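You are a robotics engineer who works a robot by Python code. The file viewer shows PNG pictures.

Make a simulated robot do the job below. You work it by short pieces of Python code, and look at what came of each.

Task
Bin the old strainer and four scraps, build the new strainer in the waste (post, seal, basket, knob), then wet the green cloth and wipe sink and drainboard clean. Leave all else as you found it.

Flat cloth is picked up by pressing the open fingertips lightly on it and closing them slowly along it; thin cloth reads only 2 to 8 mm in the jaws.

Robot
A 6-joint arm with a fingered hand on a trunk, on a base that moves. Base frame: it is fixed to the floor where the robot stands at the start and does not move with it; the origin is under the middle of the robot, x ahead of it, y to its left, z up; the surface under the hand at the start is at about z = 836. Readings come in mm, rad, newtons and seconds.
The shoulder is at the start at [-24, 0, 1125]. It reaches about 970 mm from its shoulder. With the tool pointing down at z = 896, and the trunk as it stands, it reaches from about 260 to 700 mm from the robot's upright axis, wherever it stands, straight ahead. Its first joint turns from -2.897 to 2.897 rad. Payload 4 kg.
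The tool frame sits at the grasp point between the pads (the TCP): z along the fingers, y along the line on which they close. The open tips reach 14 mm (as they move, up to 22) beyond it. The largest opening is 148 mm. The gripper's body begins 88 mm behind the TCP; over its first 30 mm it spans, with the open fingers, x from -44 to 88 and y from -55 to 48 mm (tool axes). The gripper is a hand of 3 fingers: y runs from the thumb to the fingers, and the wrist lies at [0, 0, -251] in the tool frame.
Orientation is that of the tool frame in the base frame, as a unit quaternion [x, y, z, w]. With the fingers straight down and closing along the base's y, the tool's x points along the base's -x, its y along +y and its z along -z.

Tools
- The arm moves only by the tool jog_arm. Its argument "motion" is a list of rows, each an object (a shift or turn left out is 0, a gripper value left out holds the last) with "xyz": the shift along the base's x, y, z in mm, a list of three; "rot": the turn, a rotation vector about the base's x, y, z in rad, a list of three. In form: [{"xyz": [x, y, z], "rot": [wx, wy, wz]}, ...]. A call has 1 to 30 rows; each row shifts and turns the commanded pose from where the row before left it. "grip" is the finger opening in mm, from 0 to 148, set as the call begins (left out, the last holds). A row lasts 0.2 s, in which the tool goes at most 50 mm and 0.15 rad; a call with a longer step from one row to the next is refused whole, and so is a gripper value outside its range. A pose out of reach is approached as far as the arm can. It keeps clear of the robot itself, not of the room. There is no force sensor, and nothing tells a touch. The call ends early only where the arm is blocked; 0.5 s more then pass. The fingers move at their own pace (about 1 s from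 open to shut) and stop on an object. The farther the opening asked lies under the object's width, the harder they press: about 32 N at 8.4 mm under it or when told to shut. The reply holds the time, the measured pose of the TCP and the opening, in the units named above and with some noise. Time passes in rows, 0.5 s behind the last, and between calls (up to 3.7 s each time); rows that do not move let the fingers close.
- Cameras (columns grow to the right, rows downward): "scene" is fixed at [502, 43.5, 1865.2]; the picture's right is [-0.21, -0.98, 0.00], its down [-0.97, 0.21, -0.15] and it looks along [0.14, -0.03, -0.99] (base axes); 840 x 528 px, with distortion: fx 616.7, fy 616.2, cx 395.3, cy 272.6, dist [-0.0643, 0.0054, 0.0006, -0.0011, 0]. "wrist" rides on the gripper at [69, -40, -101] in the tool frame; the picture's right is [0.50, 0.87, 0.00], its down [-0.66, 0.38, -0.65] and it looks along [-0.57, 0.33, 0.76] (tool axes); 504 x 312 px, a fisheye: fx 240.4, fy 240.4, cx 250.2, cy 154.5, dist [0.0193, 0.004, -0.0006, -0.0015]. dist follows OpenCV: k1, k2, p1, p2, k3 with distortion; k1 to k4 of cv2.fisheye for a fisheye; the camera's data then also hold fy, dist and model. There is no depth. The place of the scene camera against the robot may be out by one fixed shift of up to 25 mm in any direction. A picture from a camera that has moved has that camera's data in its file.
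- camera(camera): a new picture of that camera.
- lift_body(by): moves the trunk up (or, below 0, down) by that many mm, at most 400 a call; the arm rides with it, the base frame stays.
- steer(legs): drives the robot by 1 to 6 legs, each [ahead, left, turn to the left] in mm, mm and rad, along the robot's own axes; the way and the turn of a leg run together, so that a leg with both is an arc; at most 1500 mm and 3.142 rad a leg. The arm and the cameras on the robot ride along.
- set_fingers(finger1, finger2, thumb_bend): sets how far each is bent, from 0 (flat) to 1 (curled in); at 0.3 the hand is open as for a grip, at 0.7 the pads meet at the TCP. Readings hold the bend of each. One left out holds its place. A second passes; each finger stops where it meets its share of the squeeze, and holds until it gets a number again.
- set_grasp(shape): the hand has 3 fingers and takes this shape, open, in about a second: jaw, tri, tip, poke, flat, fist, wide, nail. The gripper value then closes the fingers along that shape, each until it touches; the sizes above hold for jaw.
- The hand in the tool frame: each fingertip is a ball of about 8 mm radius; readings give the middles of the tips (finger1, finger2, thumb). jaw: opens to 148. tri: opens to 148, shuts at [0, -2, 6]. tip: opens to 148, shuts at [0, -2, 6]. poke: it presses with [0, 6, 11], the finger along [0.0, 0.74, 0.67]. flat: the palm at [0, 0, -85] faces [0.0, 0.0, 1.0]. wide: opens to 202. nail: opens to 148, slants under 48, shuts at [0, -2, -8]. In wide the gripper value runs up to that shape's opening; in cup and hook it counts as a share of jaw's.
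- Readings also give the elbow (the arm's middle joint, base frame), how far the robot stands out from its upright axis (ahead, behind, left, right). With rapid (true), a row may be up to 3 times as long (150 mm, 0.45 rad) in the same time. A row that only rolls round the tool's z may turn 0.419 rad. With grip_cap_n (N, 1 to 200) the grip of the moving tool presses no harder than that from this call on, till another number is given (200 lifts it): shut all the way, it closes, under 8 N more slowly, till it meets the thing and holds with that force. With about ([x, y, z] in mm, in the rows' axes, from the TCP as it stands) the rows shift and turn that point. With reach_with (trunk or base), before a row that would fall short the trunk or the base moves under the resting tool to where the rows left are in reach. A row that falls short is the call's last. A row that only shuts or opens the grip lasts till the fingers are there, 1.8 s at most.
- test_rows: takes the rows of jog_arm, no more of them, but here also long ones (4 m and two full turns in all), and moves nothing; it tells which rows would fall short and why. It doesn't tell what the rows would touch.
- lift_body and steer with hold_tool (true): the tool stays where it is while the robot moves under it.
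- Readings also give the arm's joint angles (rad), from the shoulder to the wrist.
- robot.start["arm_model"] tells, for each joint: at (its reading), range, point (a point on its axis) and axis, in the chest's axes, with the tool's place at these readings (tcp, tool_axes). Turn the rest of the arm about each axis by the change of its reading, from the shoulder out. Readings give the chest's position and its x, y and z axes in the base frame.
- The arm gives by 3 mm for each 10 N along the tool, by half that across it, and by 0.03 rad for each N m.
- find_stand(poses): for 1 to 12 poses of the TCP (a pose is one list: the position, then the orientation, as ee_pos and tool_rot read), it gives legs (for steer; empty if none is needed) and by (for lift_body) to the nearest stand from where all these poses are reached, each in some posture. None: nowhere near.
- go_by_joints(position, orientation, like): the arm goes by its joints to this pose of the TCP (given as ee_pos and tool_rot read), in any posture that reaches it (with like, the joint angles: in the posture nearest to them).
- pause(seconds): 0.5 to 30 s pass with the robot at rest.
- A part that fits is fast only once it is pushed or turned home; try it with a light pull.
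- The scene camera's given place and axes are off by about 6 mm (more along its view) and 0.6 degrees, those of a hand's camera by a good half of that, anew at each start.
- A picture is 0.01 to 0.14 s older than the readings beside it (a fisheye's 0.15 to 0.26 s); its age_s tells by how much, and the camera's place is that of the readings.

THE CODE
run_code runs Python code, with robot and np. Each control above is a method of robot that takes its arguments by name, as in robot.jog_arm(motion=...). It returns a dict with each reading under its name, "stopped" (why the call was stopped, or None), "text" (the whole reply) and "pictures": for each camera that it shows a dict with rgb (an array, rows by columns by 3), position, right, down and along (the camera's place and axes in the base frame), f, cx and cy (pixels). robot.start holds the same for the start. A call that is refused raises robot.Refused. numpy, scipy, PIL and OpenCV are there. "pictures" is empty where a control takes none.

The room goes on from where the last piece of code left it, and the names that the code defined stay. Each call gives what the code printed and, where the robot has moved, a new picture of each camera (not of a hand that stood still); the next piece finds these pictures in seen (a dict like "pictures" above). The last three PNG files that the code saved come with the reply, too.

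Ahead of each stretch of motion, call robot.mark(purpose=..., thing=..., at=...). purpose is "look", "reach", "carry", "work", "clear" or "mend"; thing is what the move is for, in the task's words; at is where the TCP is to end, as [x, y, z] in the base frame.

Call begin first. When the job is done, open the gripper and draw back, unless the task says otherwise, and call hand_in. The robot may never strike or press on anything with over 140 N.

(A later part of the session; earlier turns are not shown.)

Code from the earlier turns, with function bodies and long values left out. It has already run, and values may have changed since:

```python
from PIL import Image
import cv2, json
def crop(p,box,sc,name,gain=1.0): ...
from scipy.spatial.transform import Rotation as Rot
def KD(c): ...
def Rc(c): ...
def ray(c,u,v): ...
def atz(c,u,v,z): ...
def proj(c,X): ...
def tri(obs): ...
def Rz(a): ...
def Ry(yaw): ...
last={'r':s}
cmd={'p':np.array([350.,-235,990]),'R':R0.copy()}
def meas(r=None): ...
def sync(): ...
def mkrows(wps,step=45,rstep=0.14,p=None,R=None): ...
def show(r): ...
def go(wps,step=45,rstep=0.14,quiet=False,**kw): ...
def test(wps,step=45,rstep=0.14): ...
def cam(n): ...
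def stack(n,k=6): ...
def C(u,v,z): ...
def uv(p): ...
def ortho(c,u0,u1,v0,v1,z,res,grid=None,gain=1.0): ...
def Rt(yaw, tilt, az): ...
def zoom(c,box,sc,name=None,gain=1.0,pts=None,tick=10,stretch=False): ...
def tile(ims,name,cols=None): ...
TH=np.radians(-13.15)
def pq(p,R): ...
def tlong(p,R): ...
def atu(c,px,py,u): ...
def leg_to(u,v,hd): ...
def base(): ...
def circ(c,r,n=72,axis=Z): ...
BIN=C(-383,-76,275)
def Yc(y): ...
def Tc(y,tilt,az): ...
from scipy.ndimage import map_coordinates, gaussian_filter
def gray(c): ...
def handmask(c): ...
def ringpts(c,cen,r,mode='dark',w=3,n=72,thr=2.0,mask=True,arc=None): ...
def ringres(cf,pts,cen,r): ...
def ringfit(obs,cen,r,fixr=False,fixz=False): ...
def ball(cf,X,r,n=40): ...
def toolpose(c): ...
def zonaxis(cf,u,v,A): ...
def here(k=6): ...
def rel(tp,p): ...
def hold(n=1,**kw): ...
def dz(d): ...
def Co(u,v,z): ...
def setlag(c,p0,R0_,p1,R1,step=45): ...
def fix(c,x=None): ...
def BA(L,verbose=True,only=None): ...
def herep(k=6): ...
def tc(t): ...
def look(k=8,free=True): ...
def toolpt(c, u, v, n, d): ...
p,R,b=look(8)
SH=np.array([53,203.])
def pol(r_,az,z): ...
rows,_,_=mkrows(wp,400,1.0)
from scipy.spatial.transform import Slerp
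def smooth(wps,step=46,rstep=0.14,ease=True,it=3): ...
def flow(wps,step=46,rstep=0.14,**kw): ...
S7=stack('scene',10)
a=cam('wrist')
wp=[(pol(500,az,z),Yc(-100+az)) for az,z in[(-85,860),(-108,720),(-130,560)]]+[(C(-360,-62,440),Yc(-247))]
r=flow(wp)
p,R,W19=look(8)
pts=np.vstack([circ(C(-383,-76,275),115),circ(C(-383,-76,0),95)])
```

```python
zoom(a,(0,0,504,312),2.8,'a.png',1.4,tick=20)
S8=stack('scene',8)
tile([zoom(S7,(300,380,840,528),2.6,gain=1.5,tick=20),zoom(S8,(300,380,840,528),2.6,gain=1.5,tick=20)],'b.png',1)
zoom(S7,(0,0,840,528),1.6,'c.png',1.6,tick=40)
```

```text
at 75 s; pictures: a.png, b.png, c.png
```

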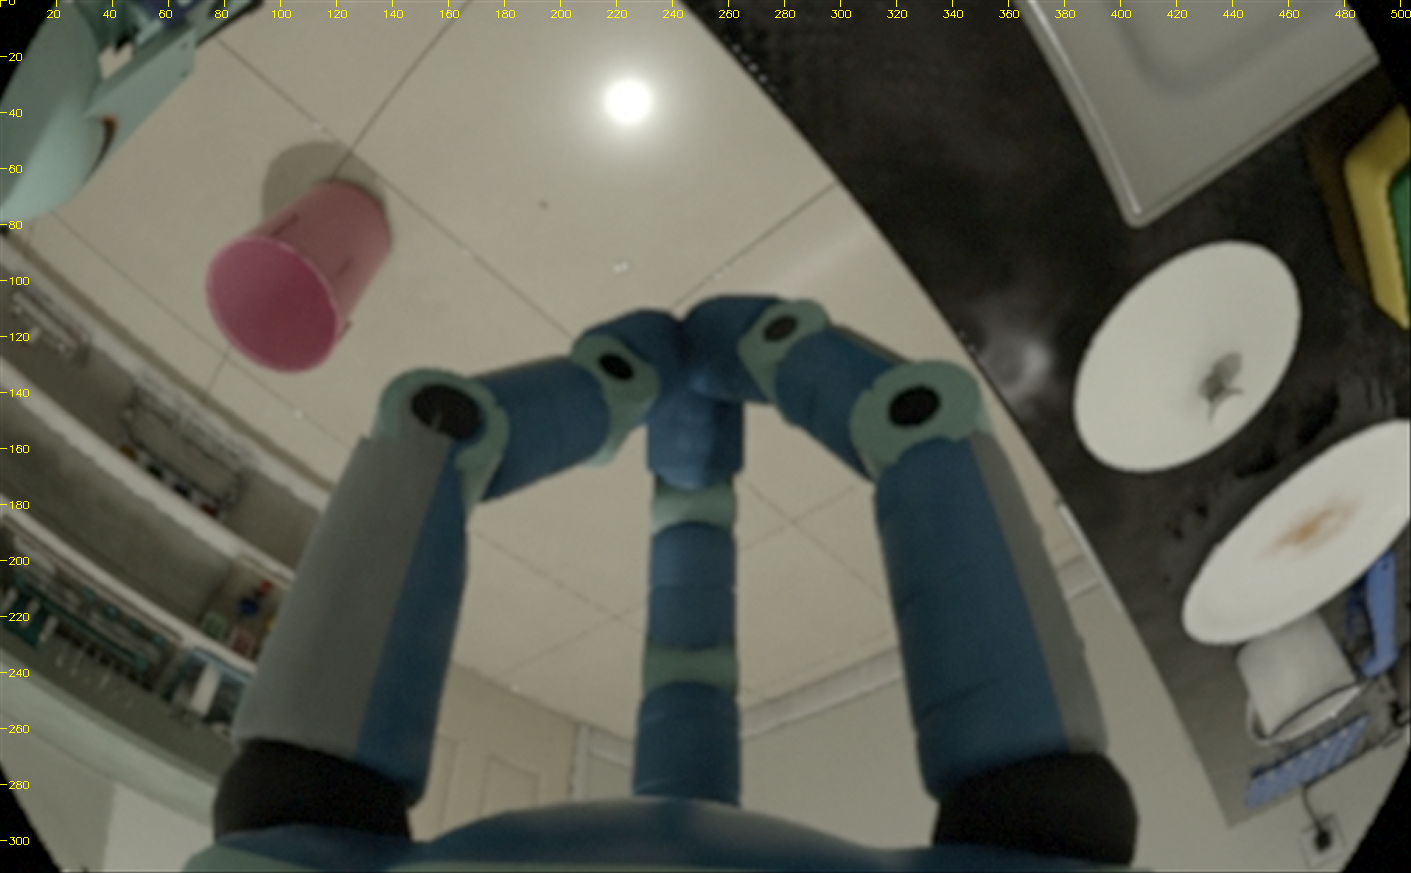

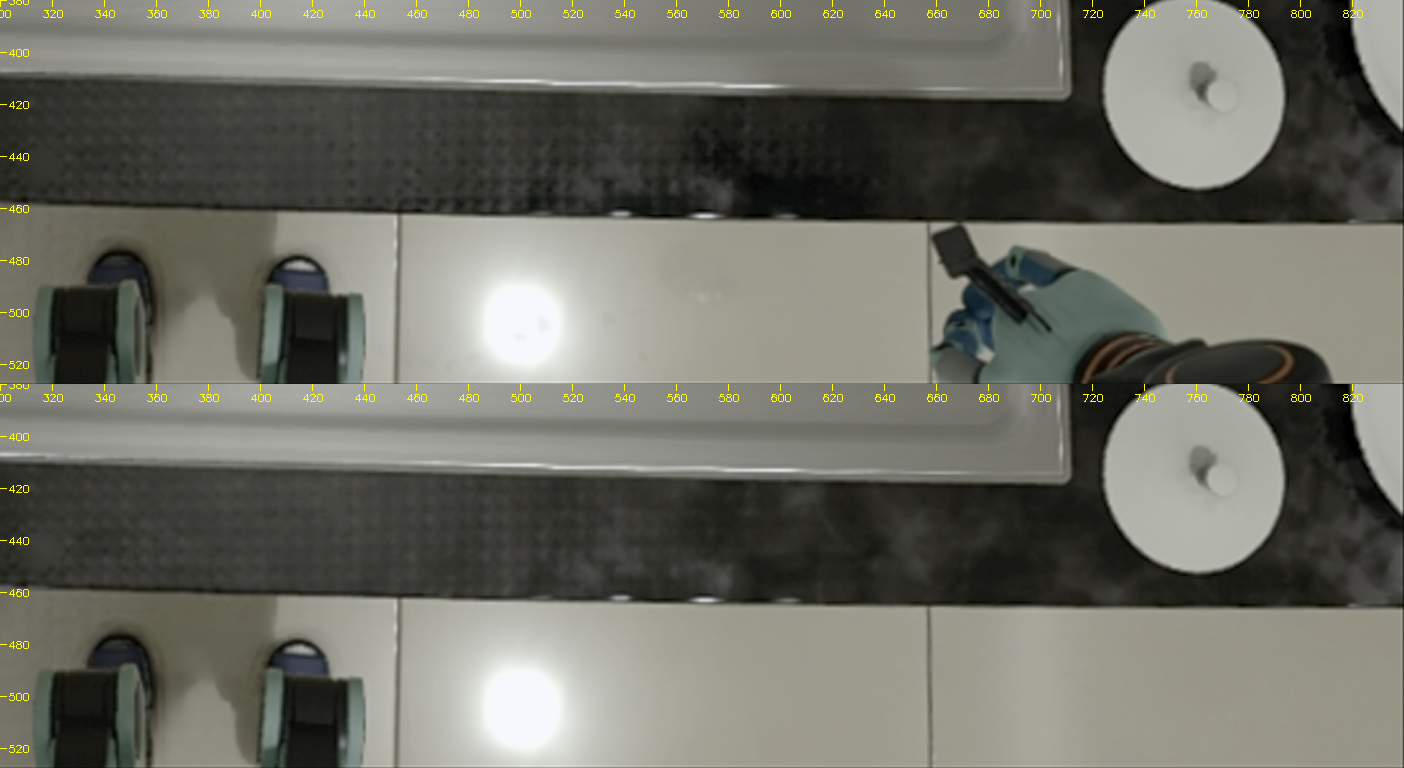

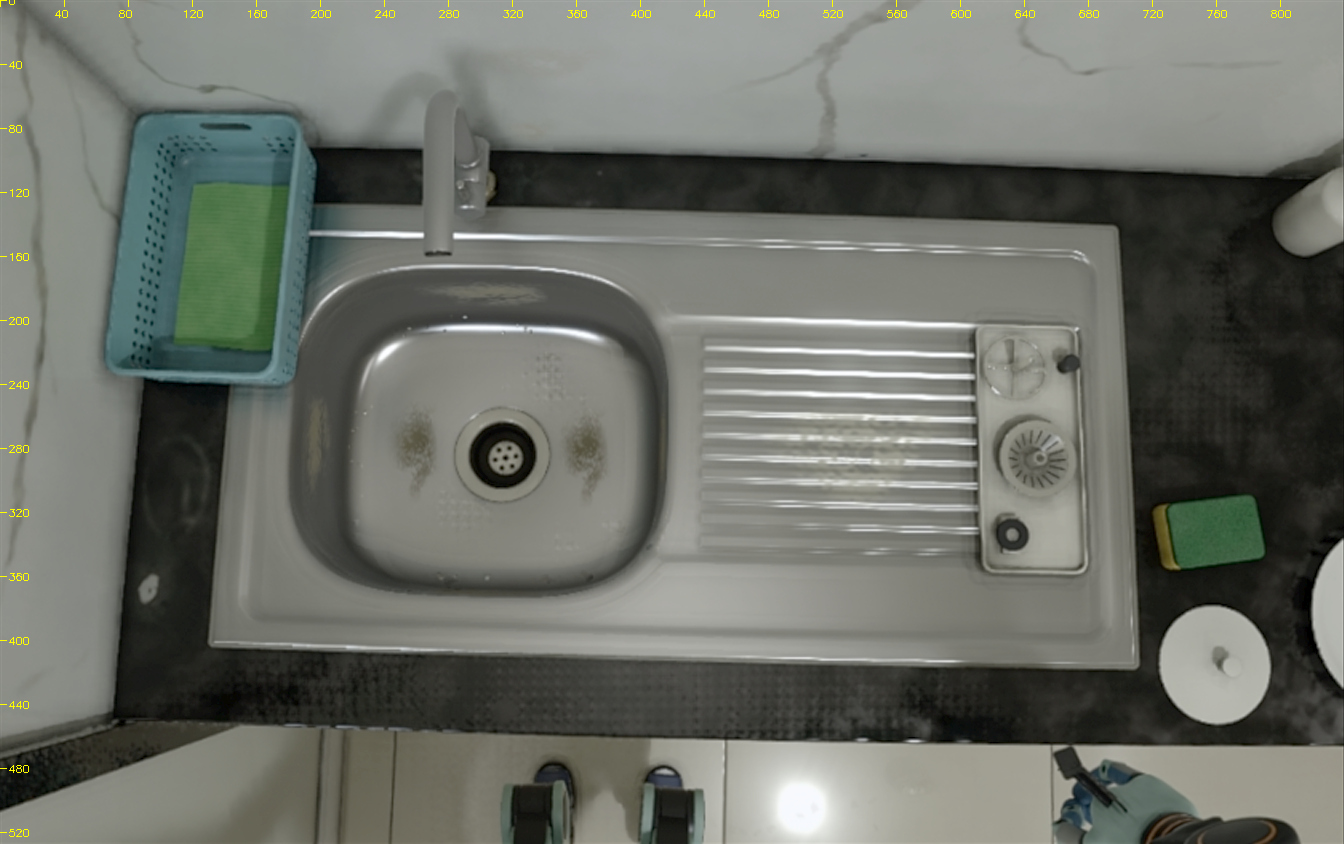

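```python
Wa=a
print('green',uv(atz(fix(Wa),194,73,2)),'white',uv(atz(fix(Wa),221,95,2)))
for q in[(570,485),(540,502),(547,506),(510,505),(497,520),(480,520)]: print(q,uv(atz(fix(S7),*q,5)),uv(atz(fix(S7),*q,400)))
def hp(im,s=6,g=6):
    f=im.astype(float); b=np.stack([gaussian_filter(f[...,k],s) for k in range(3)],-1); return np.clip(128+(f-b)*g,0,255).astype(np.uint8)
S8=stack('scene',30)
tile([zoom(hp(S7['rgb']),(160,455,840,528),2.2,tick=20),zoom(hp(S8['rgb']),(160,455,840,528),2.2,tick=20)],'a.png',1)
W19=stack('wrist',20)
Image.fromarray(ortho(fix(W19),-1100,400,-900,750,0,1.4,200,1.3)).save('b.png')
Image.fromarray(ortho(fix(Wa),-700,400,-1200,200,0,1.2,100,1.0)).save('c.png')
```

```text
green [-105.8 -319.3    2. ] white [ -95.2 -485.9    2. ]
(570, 485) [ 145.4 -349.     5. ] [ 218.7 -237.7  400. ]
(540, 502) [  96.  -261.2    5. ] [ 179.8 -168.7  400. ]
(547, 506) [  84.9 -281.7    5. ] [ 171.2 -184.8  400. ]
(510, 505) [  86.1 -173.8    5. ] [ 172.1 -100.1  400. ]
(497, 520) [  43.2 -136.5    5. ] [138.4 -70.8 400. ]
(480, 520) [ 42.3 -87.4   5. ] [137.7 -32.2 400. ]
at 75 s; pictures: a.png, b.png, c.png
```

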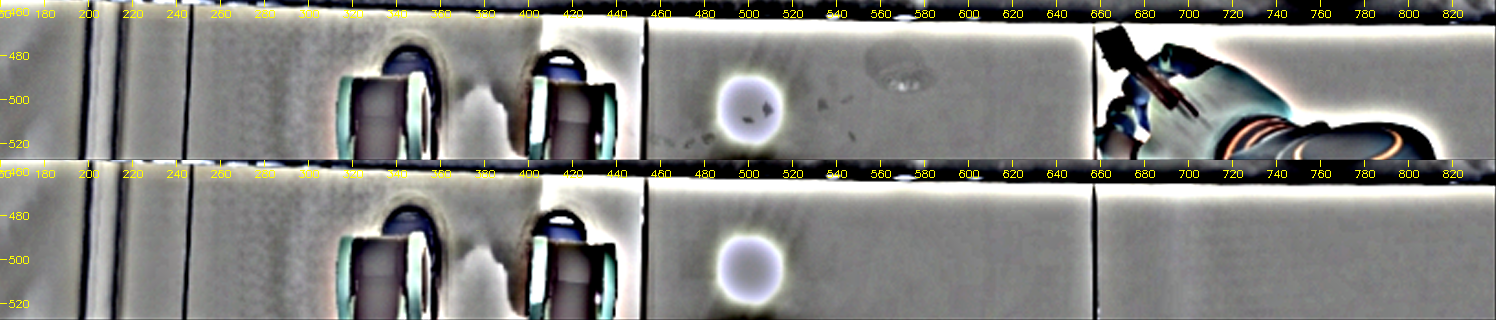

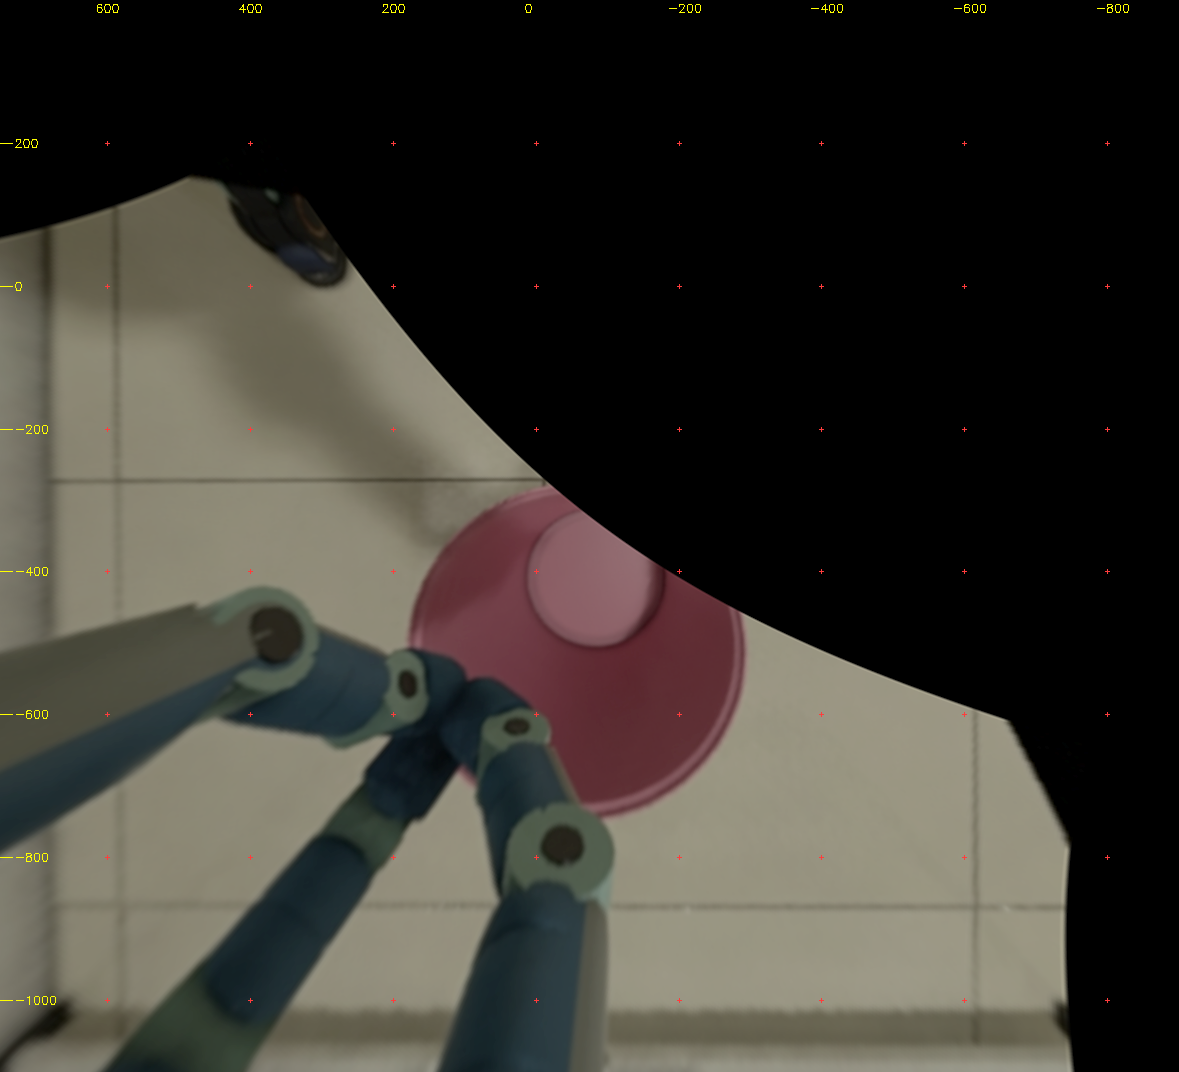

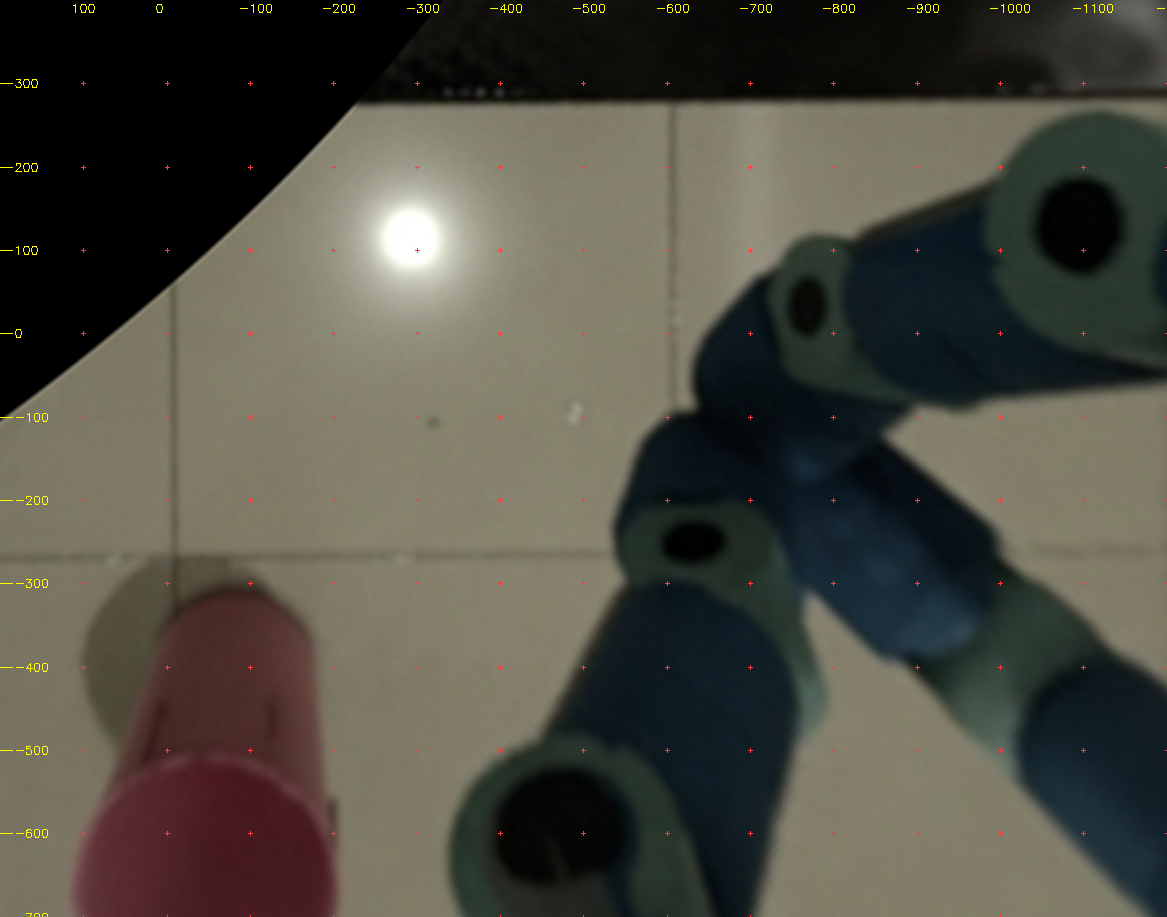

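```python
tgt=C(-230,-290,640)
wp=[(tgt,Yc(-335))]
test(wp)
robot.mark(purpose='mend',thing='old strainer',at=list(tgt))
r=flow(wp,grip=148,grip_cap_n=200)
p,R,W20=look(20)
zoom(W20,(0,0,504,312),2.8,'a.png',1.3,tick=20)
Image.fromarray(ortho(fix(W20),-500,450,-700,750,0,1.1,100,1.2)).save('b.png')
```

```text
every row is in reach
fingertips at the last pose, as now bent (base frame): [[-299.0, -229.0, 633.0], [-289.0, -225.0, 633.0], [-291.0, -236.0, 633.0]]
t 78.2 pos [-292.3 -230.6  638. ] err [-2.4 -0.5 -2. ] rerr [ 0.   0.  -0.3] open 147.2 stopped None 
   q [2.042, 1.398, 0.0, 1.314, 0.246, 0.503, 2.014] base [120.5, 179.9, -0.23] trunk [-275.0, 42.0] elbow [-136.1, -103.3, 1174.1]
at [-232.3 -289.8  639.1] off [ 2.2 -0.7  0.9]
at 79 s; pictures: scene, wrist, a.png, b.png
```

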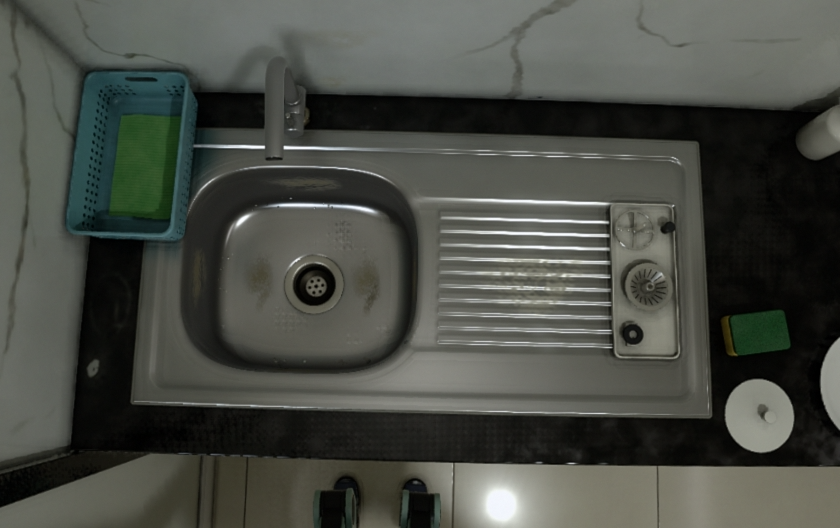

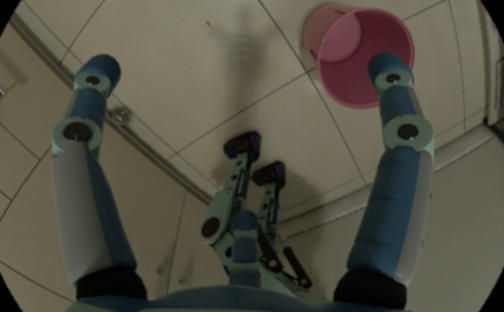

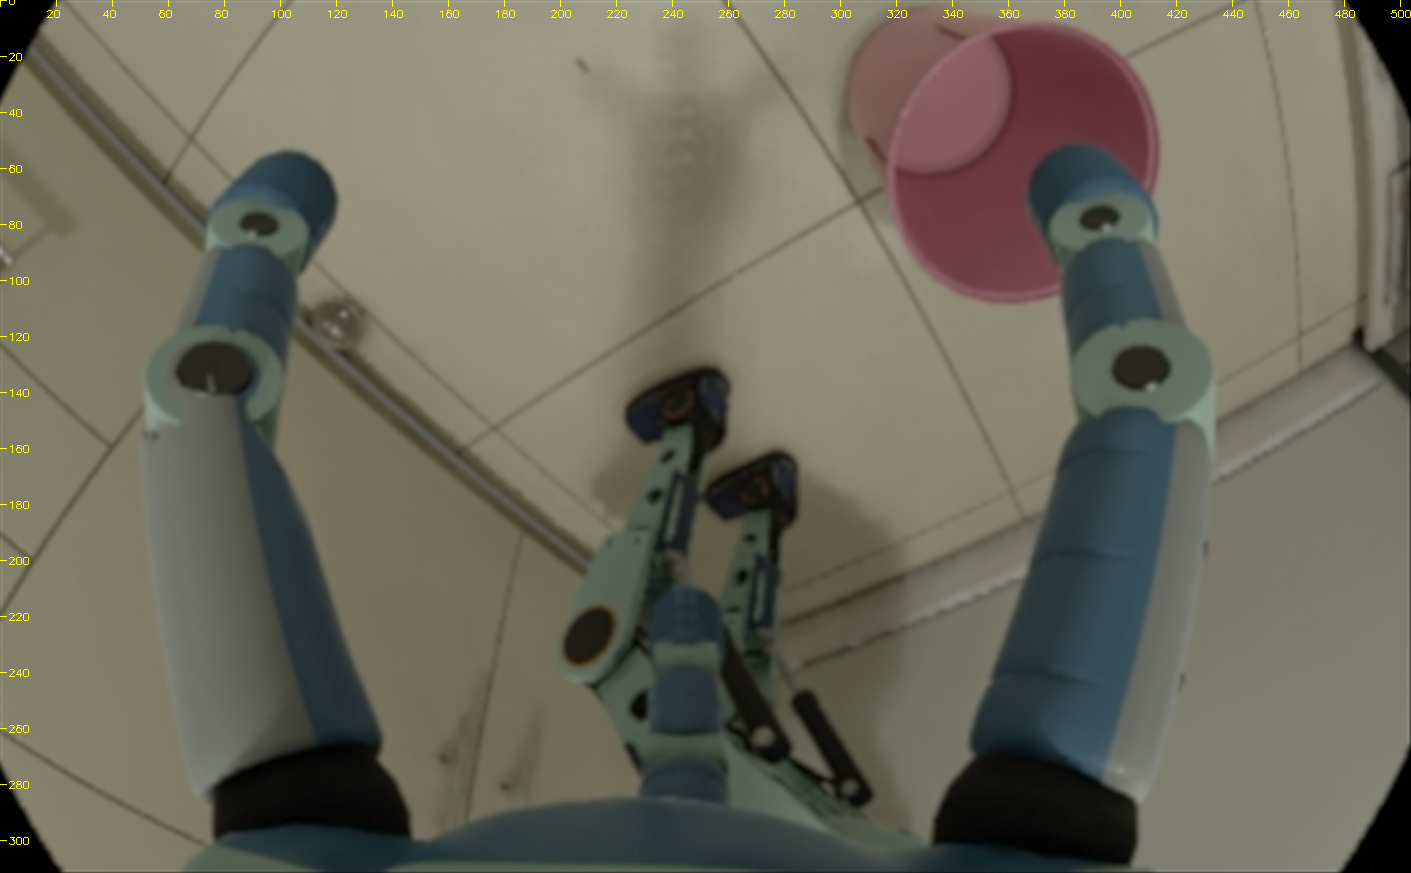

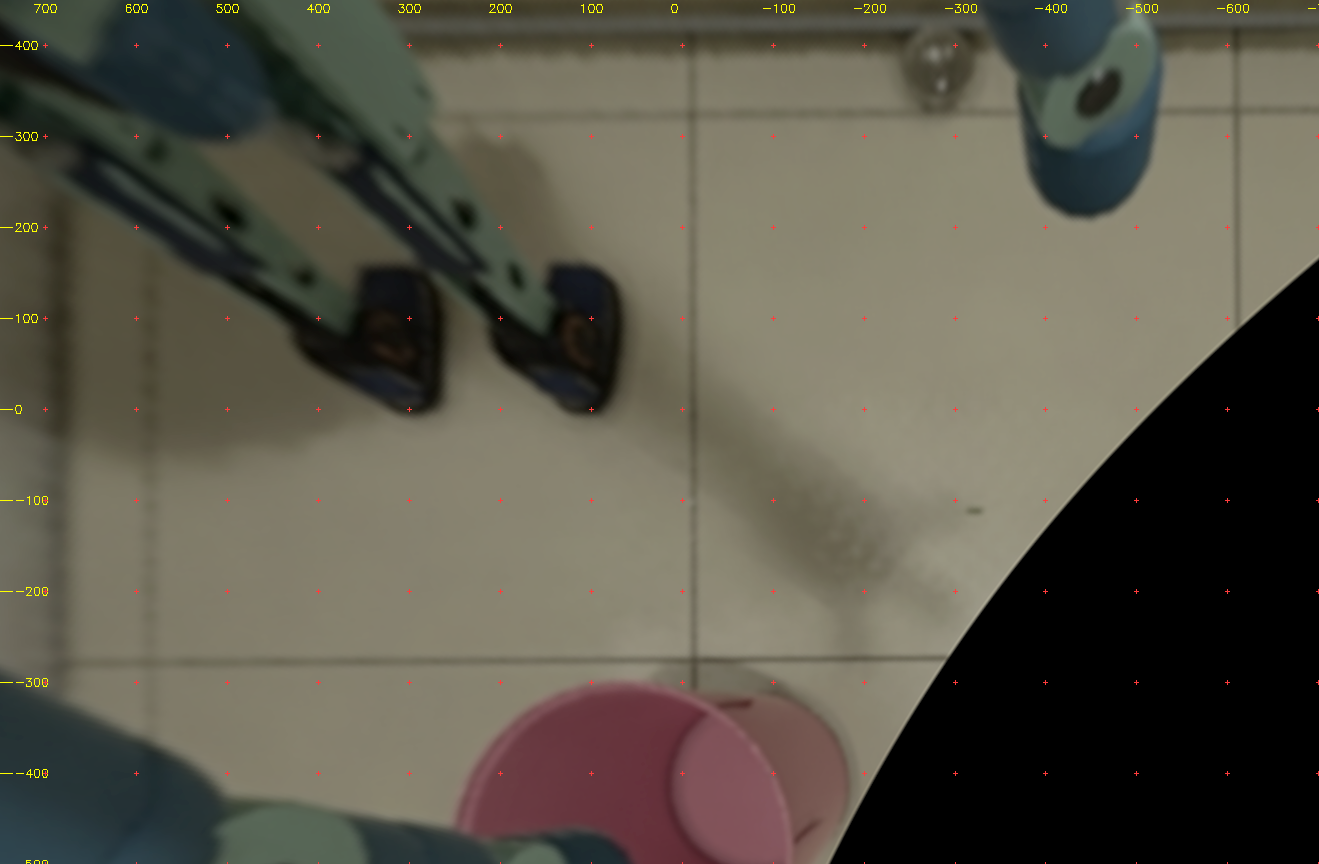

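```python
def stackf(n,k=20):
    cs=[cam(n) for _ in range(k)]; c=dict(cs[0]); F=np.mean([x['rgb'].astype(float) for x in cs],0); c['F']=F; c['rgb']=np.clip(F+.5,0,255).astype(np.uint8)
    for key in('position','right','down','along'): c[key]=np.mean([x[key] for x in cs],0)
    return c
def hpc(c,s=4,g=9):
    F=c.get('F',c['rgb'].astype(float)); b=np.stack([cv2.medianBlur(c['rgb'][...,k],13).astype(float) for k in range(3)],-1); b=np.stack([gaussian_filter(b[...,k],1.0) for k in range(3)],-1)
    d=dict(c); d['rgb']=np.clip(128+(F-b)*g,0,255).astype(np.uint8); return d
W20=stackf('wrist',30)
zoom(hpc(W20),(0,0,504,250),3,'a.png',tick=20)
zoom(W20,(95,90,155,140),14,'b.png',1.2,tick=5)
```

```text
at 79 s; pictures: a.png, b.png
```

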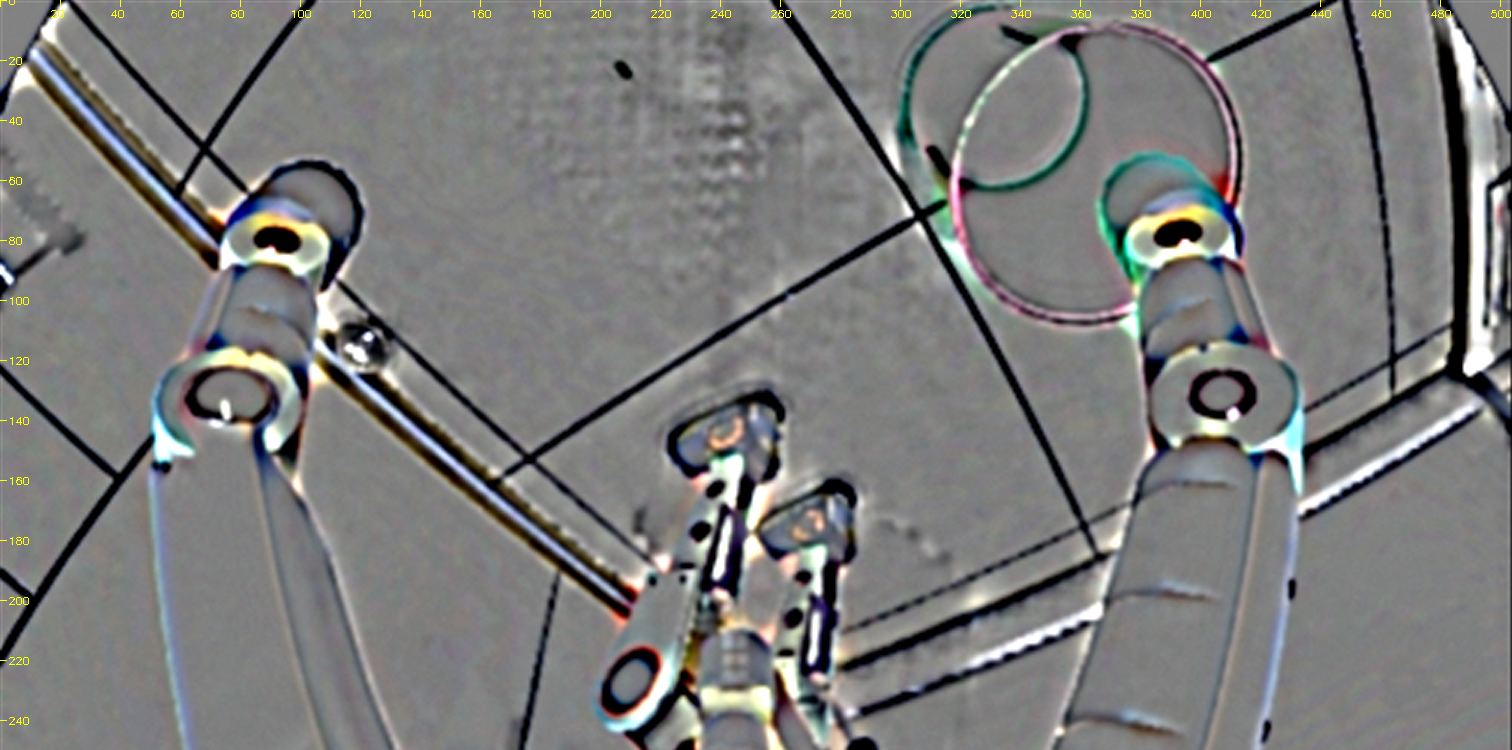

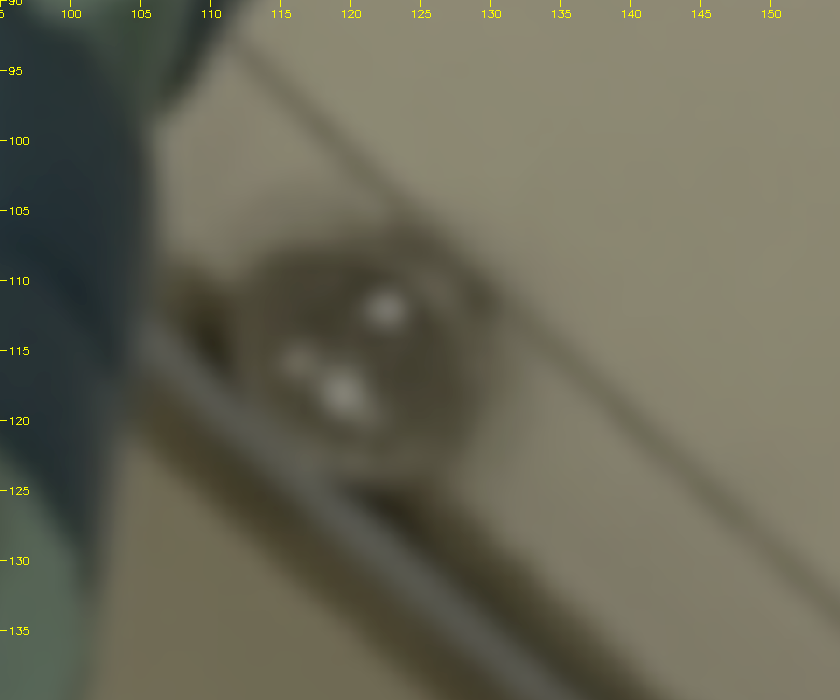

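```python
tgt=C(-40,-230,560)
wp=[(C(-140,-270,600),Yc(-230)),(tgt,Yc(-125))]
rows,_,_=mkrows(wp,400,2); print(robot.test_rows(motion=rows)['text'])
robot.mark(purpose='mend',thing='scraps',at=list(tgt))
r=flow(wp,rstep=0.148)
last['r']=robot.pause(seconds=0.5)
W21=stackf('wrist',25)
zoom(W21,(0,0,504,290),2.8,'a.png',1.2,tick=20)
zoom(hpc(W21),(0,0,504,290),2.8,'b.png',tick=20)
```

```text
every row is in reach
fingertips at the last pose, as now bent (base frame): [[-13.0, -199.0, 553.0], [-118.0, -293.0, 553.0], [-148.0, -154.0, 553.0]]
t 84.2 pos [ -94.3 -215.5  558.5] err [-3.  -0.6 -1.5] rerr [-0.1  0.2  0.1] open 147.2 stopped None 
   q [1.689, 1.424, 0.0, 1.656, 1.049, 0.148, -2.126] base [120.5, 179.9, -0.23] trunk [-275.0, 42.0] elbow [-28.1, -167.2, 1148.3]
at 85 s; pictures: scene, wrist, a.png, b.png
```

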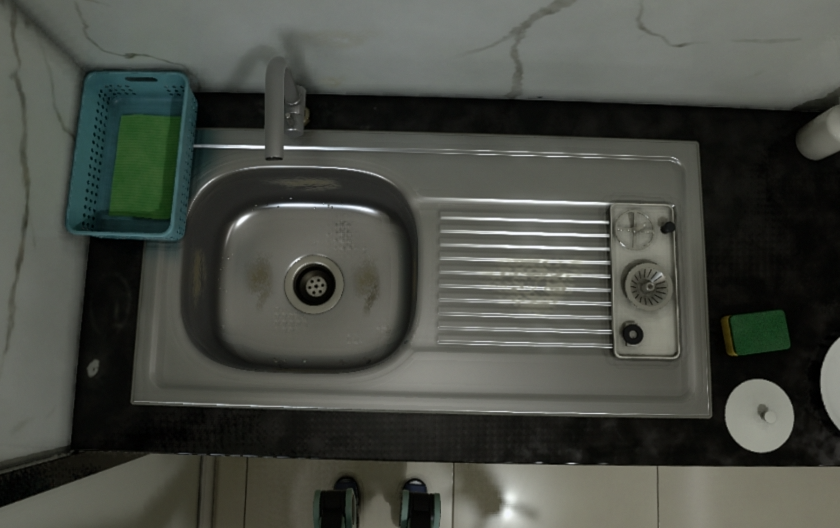

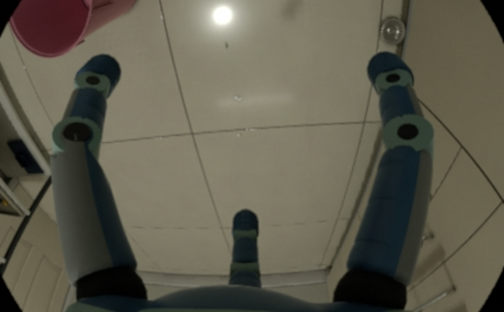

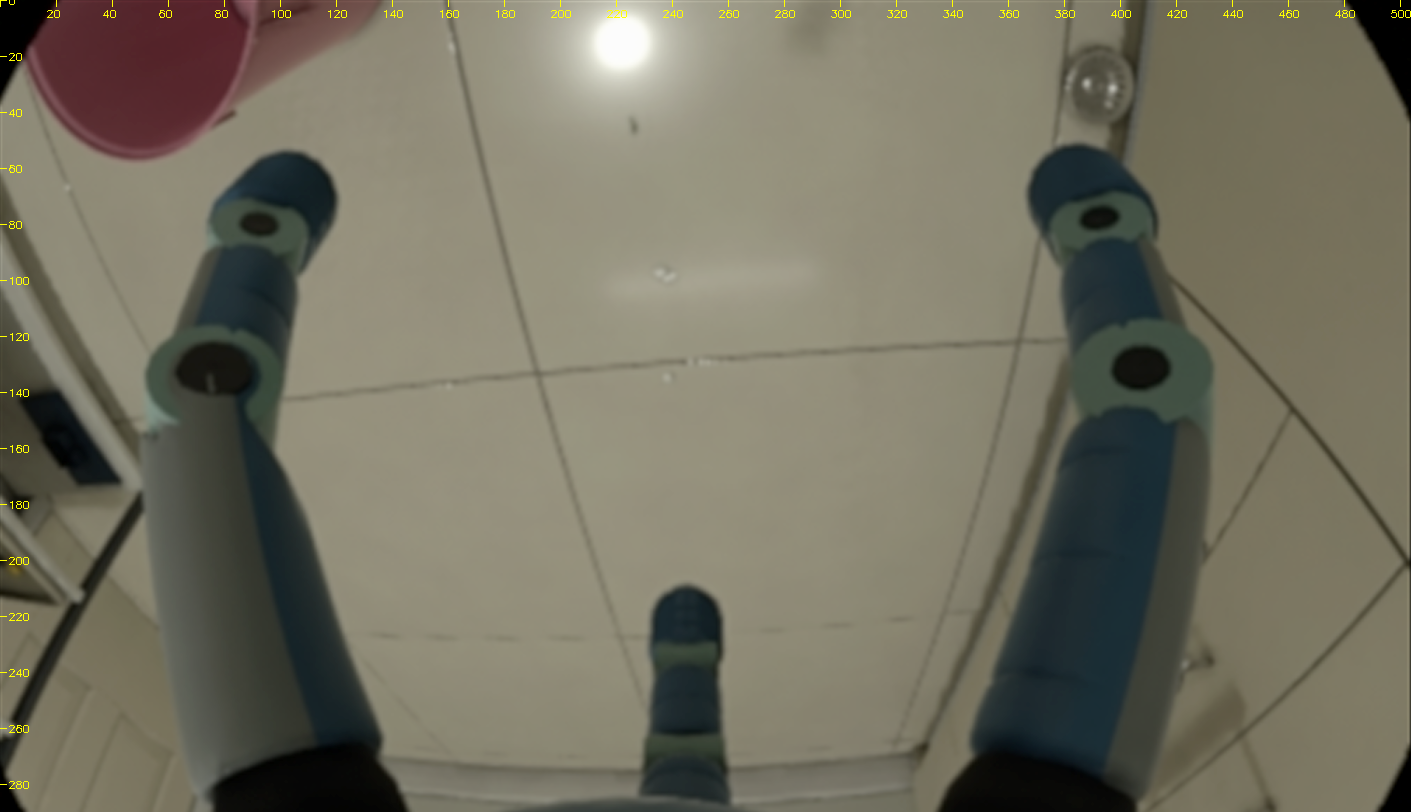

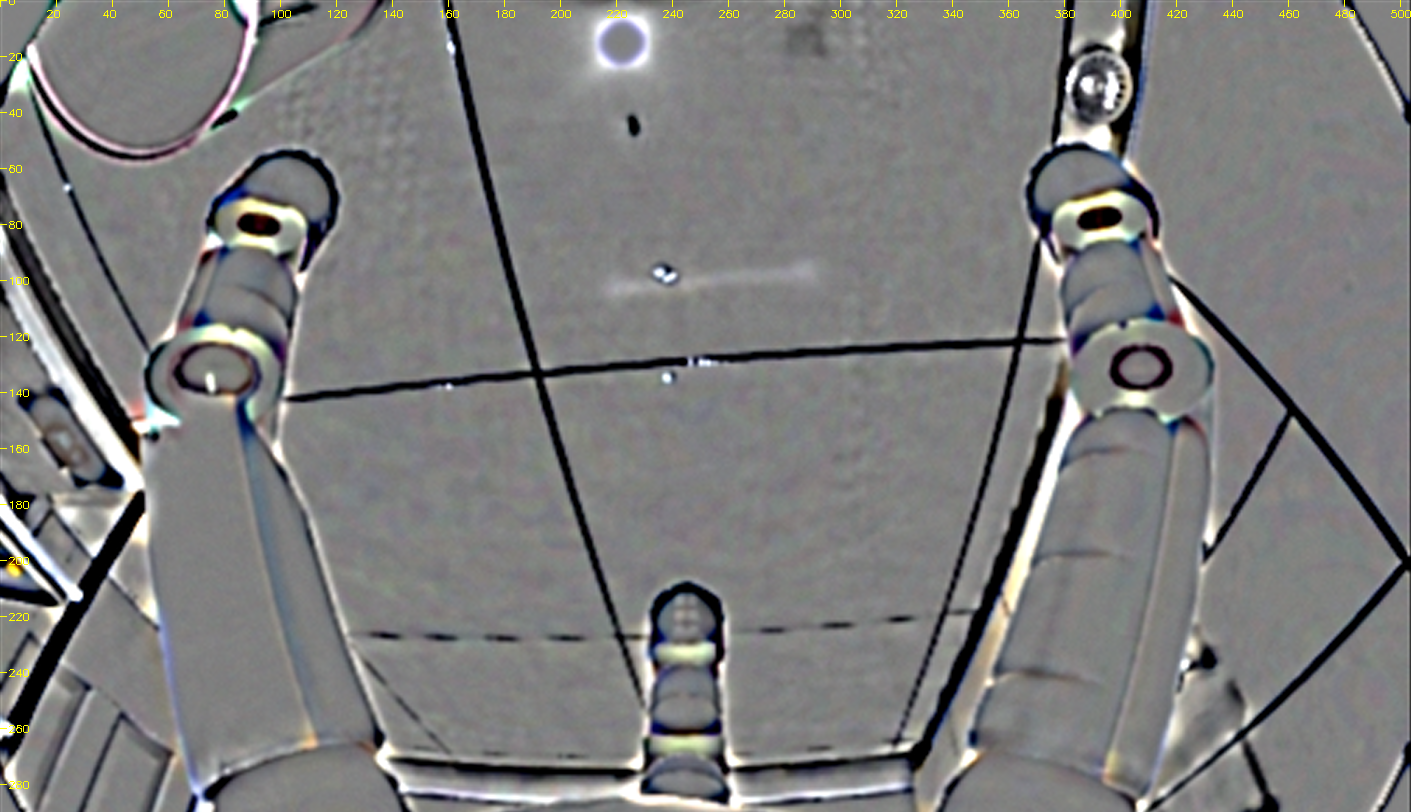

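```python
for n,q in dict(green=(226,45),w1=(237.3,97.5),w3=(238.3,134.5),g1=(161,17),g2=(160,137),g3=(24,67),g4=(250,129),strainer=(392,30)).items(): print(n,uv(atz(fix(W21),*q,3 if n!='strainer' else 15)))
d=S7['rgb'].astype(float)-S8['rgb'].astype(float); d-=np.stack([gaussian_filter(d[...,k],8) for k in range(3)],-1)
zoom(np.clip(128+d*14,0,255).astype(np.uint8),(420,440,660,528),6,'a.png')
zoom(W21,(365,5,420,60),14,'b.png',1.2,tick=5)
Image.fromarray(ortho(hpc(W21),-700,450,-1400,100,0,1.2,100) if False else ortho(fix(hpc(W21)),-700,450,-1400,100,0,1.2,100)).save('c.png')
```

```text
green [-110.5 -319.6    3. ]
w1 [ -97.5 -486.4    3. ]
w3 [-109.9 -625.8    3. ]
g1 [-275.4 -212.4    3. ]
g2 [-388.9 -609.     3. ]
g3 [-869.2 -224.1    3. ]
g4 [ -68.7 -606.7    3. ]
strainer [ 364.6 -275.9   15. ]
at 85 s; pictures: a.png, b.png, c.png
```

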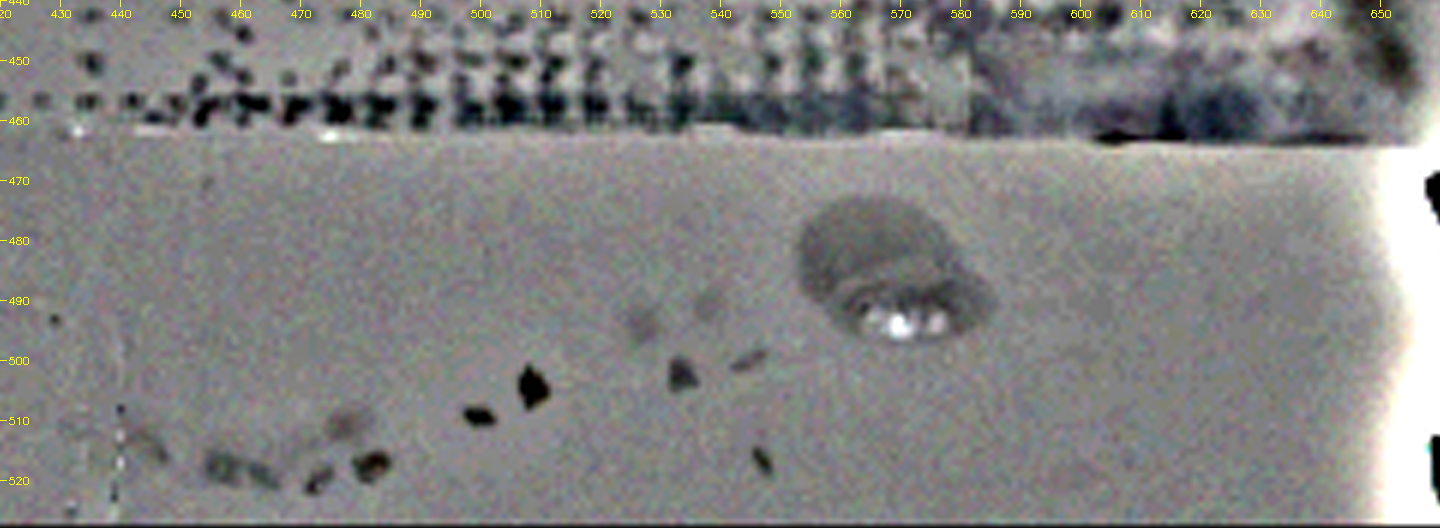

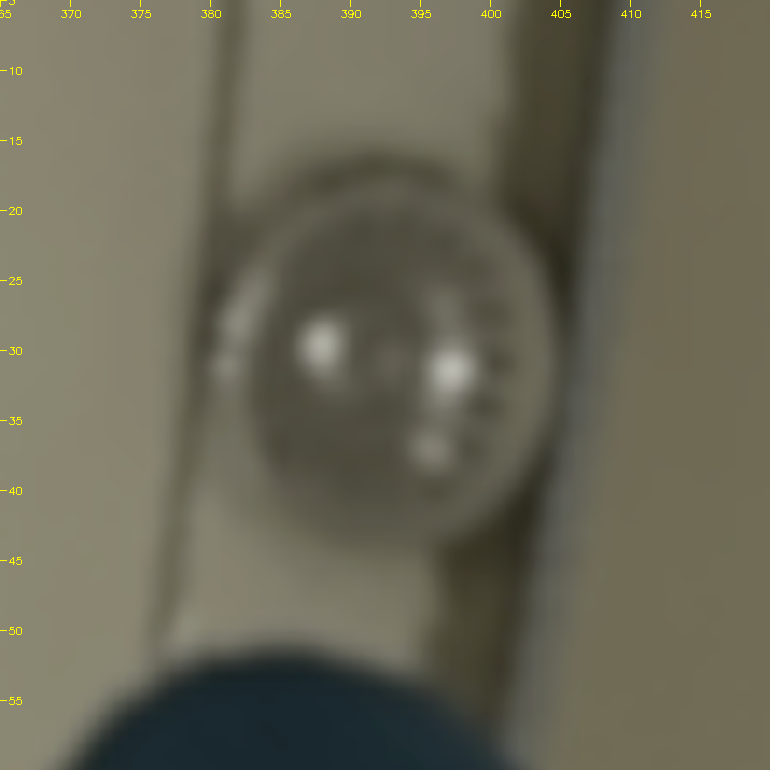

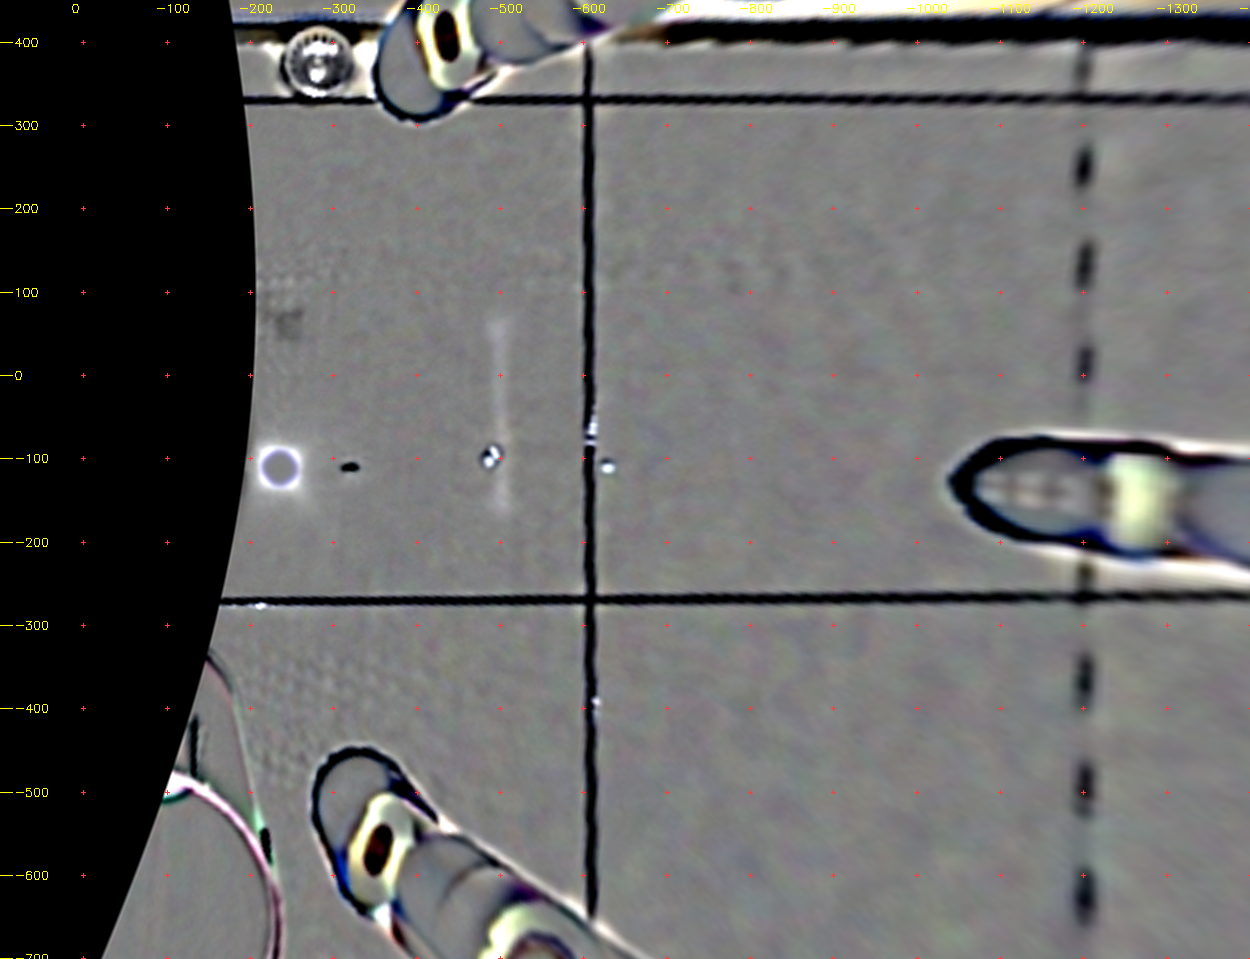

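```python
FP={'green':C(-110.5,-319.6,0),'w1':C(-97.5,-486.4,0),'w3':C(-110,-626,0)}
def fs(ps):
    t=robot.find_stand(poses=ps); 
    lg=t.get('legs'); 
    if lg is None: return None
    x,y,h=last['r']['robot x, y, heading']; p=np.array([x,y])
    for a,l,w in lg:
        p=p+np.array([[np.cos(h),-np.sin(h)],[np.sin(h),np.cos(h)]])@[a,l]; h+=w
    return lg,t['by'],uv([p[0],p[1],0])[:2],round(np.degrees(h-TH))
for n,X in FP.items():
    for z in(0,30,80): print(n,z,fs([pq(X+[0,0,z],Yc(-180))]))
for tilt in(0,20,40,60): print('strainer',tilt,fs([pq(C(350,-276,25),Tc(-90,tilt,0))]))
```

```text
green 0 None
green 30 None
green 80 None
w1 0 None
w1 30 None
w1 80 None
w3 0 None
w3 30 None
w3 80 ([[-450.0, -675.0, 0.0]], -200.0, array([-373.9, -472.2]), 0)
strainer 0 None
strainer 20 None
strainer 40 None
strainer 60 None
at 85 s; pictures: scene, wrist
```

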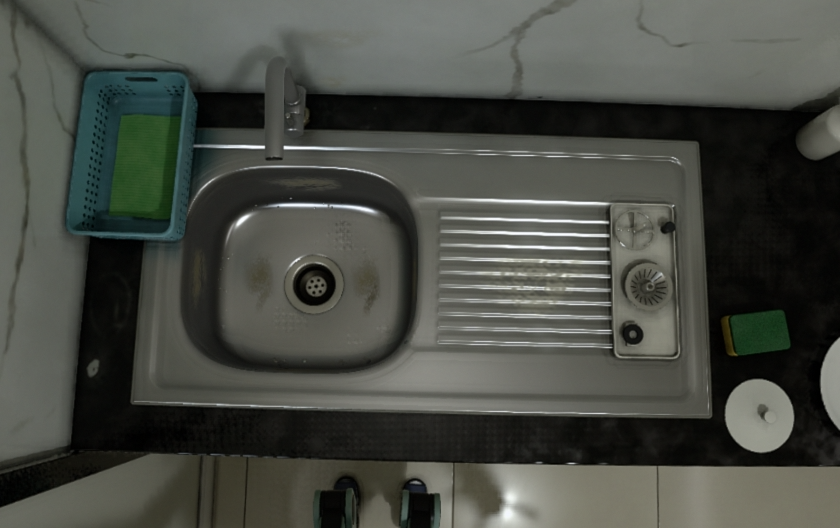

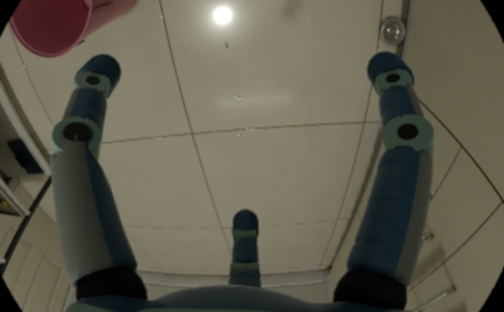

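```python
import re,time
def probe(p,R):
    t=tlong(p,R)
    if t.startswith('every'): return 'OK'
    m=re.search(r'trunk moved by (-?[\d.]+)',t)
    if m: return 'T%d'%float(m.group(1))
    if 'another posture' in t or 'other posture' in t: return 'P'
    return '-'
B=base(); t0=time.time()
def relp(r_,az,z): return C(B[0]+r_*np.cos(np.radians(az)),B[1]+r_*np.sin(np.radians(az)),z)
print(tlong(relp(320,-30,0),Yc(-120)))
for z in(0,40):
  for az in(0,-25,-45,-70,-90):
    print(z,az,[probe(relp(r_,az,z),Yc(-90+az)) for r_ in(220,260,300,340,380,420)],round(time.time()-t0))
```

```text
would fall short: row 1 (row 1: joint 2 at its end (1 is at the shoulder); short by 400.0 mm and 0.052 rad; no clear posture reaches the last pose from here; with reach_with the robot looks for a place from which the rows are in reach)
fingertips at the last pose, as now bent (base frame): [[431.0, -16.0, -7.0], [334.0, -120.0, -7.0], [292.0, 16.0, -7.0]]
0 0 ['-', '-', '-', '-', '-', '-'] 9
0 -25 ['-', '-', '-', '-', '-', '-'] 16
0 -45 ['-', '-', '-', '-', '-', '-'] 22
0 -70 ['-', '-', '-', '-', '-', '-'] 28
0 -90 ['-', '-', '-', '-', '-', '-'] 35
40 0 ['-', '-', '-', '-', 'T-250', '-'] 40
40 -25 ['-', '-', '-', '-', 'T-250', '-'] 46
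40 -45 ['-', '-', '-', '-', 'T-250', '-'] 52
40 -70 ['-', '-', '-', '-', 'T-250', '-'] 57
40 -90 ['-', '-', '-', '-', '-', '-'] 63
at 85 s; pictures: scene, wrist
```

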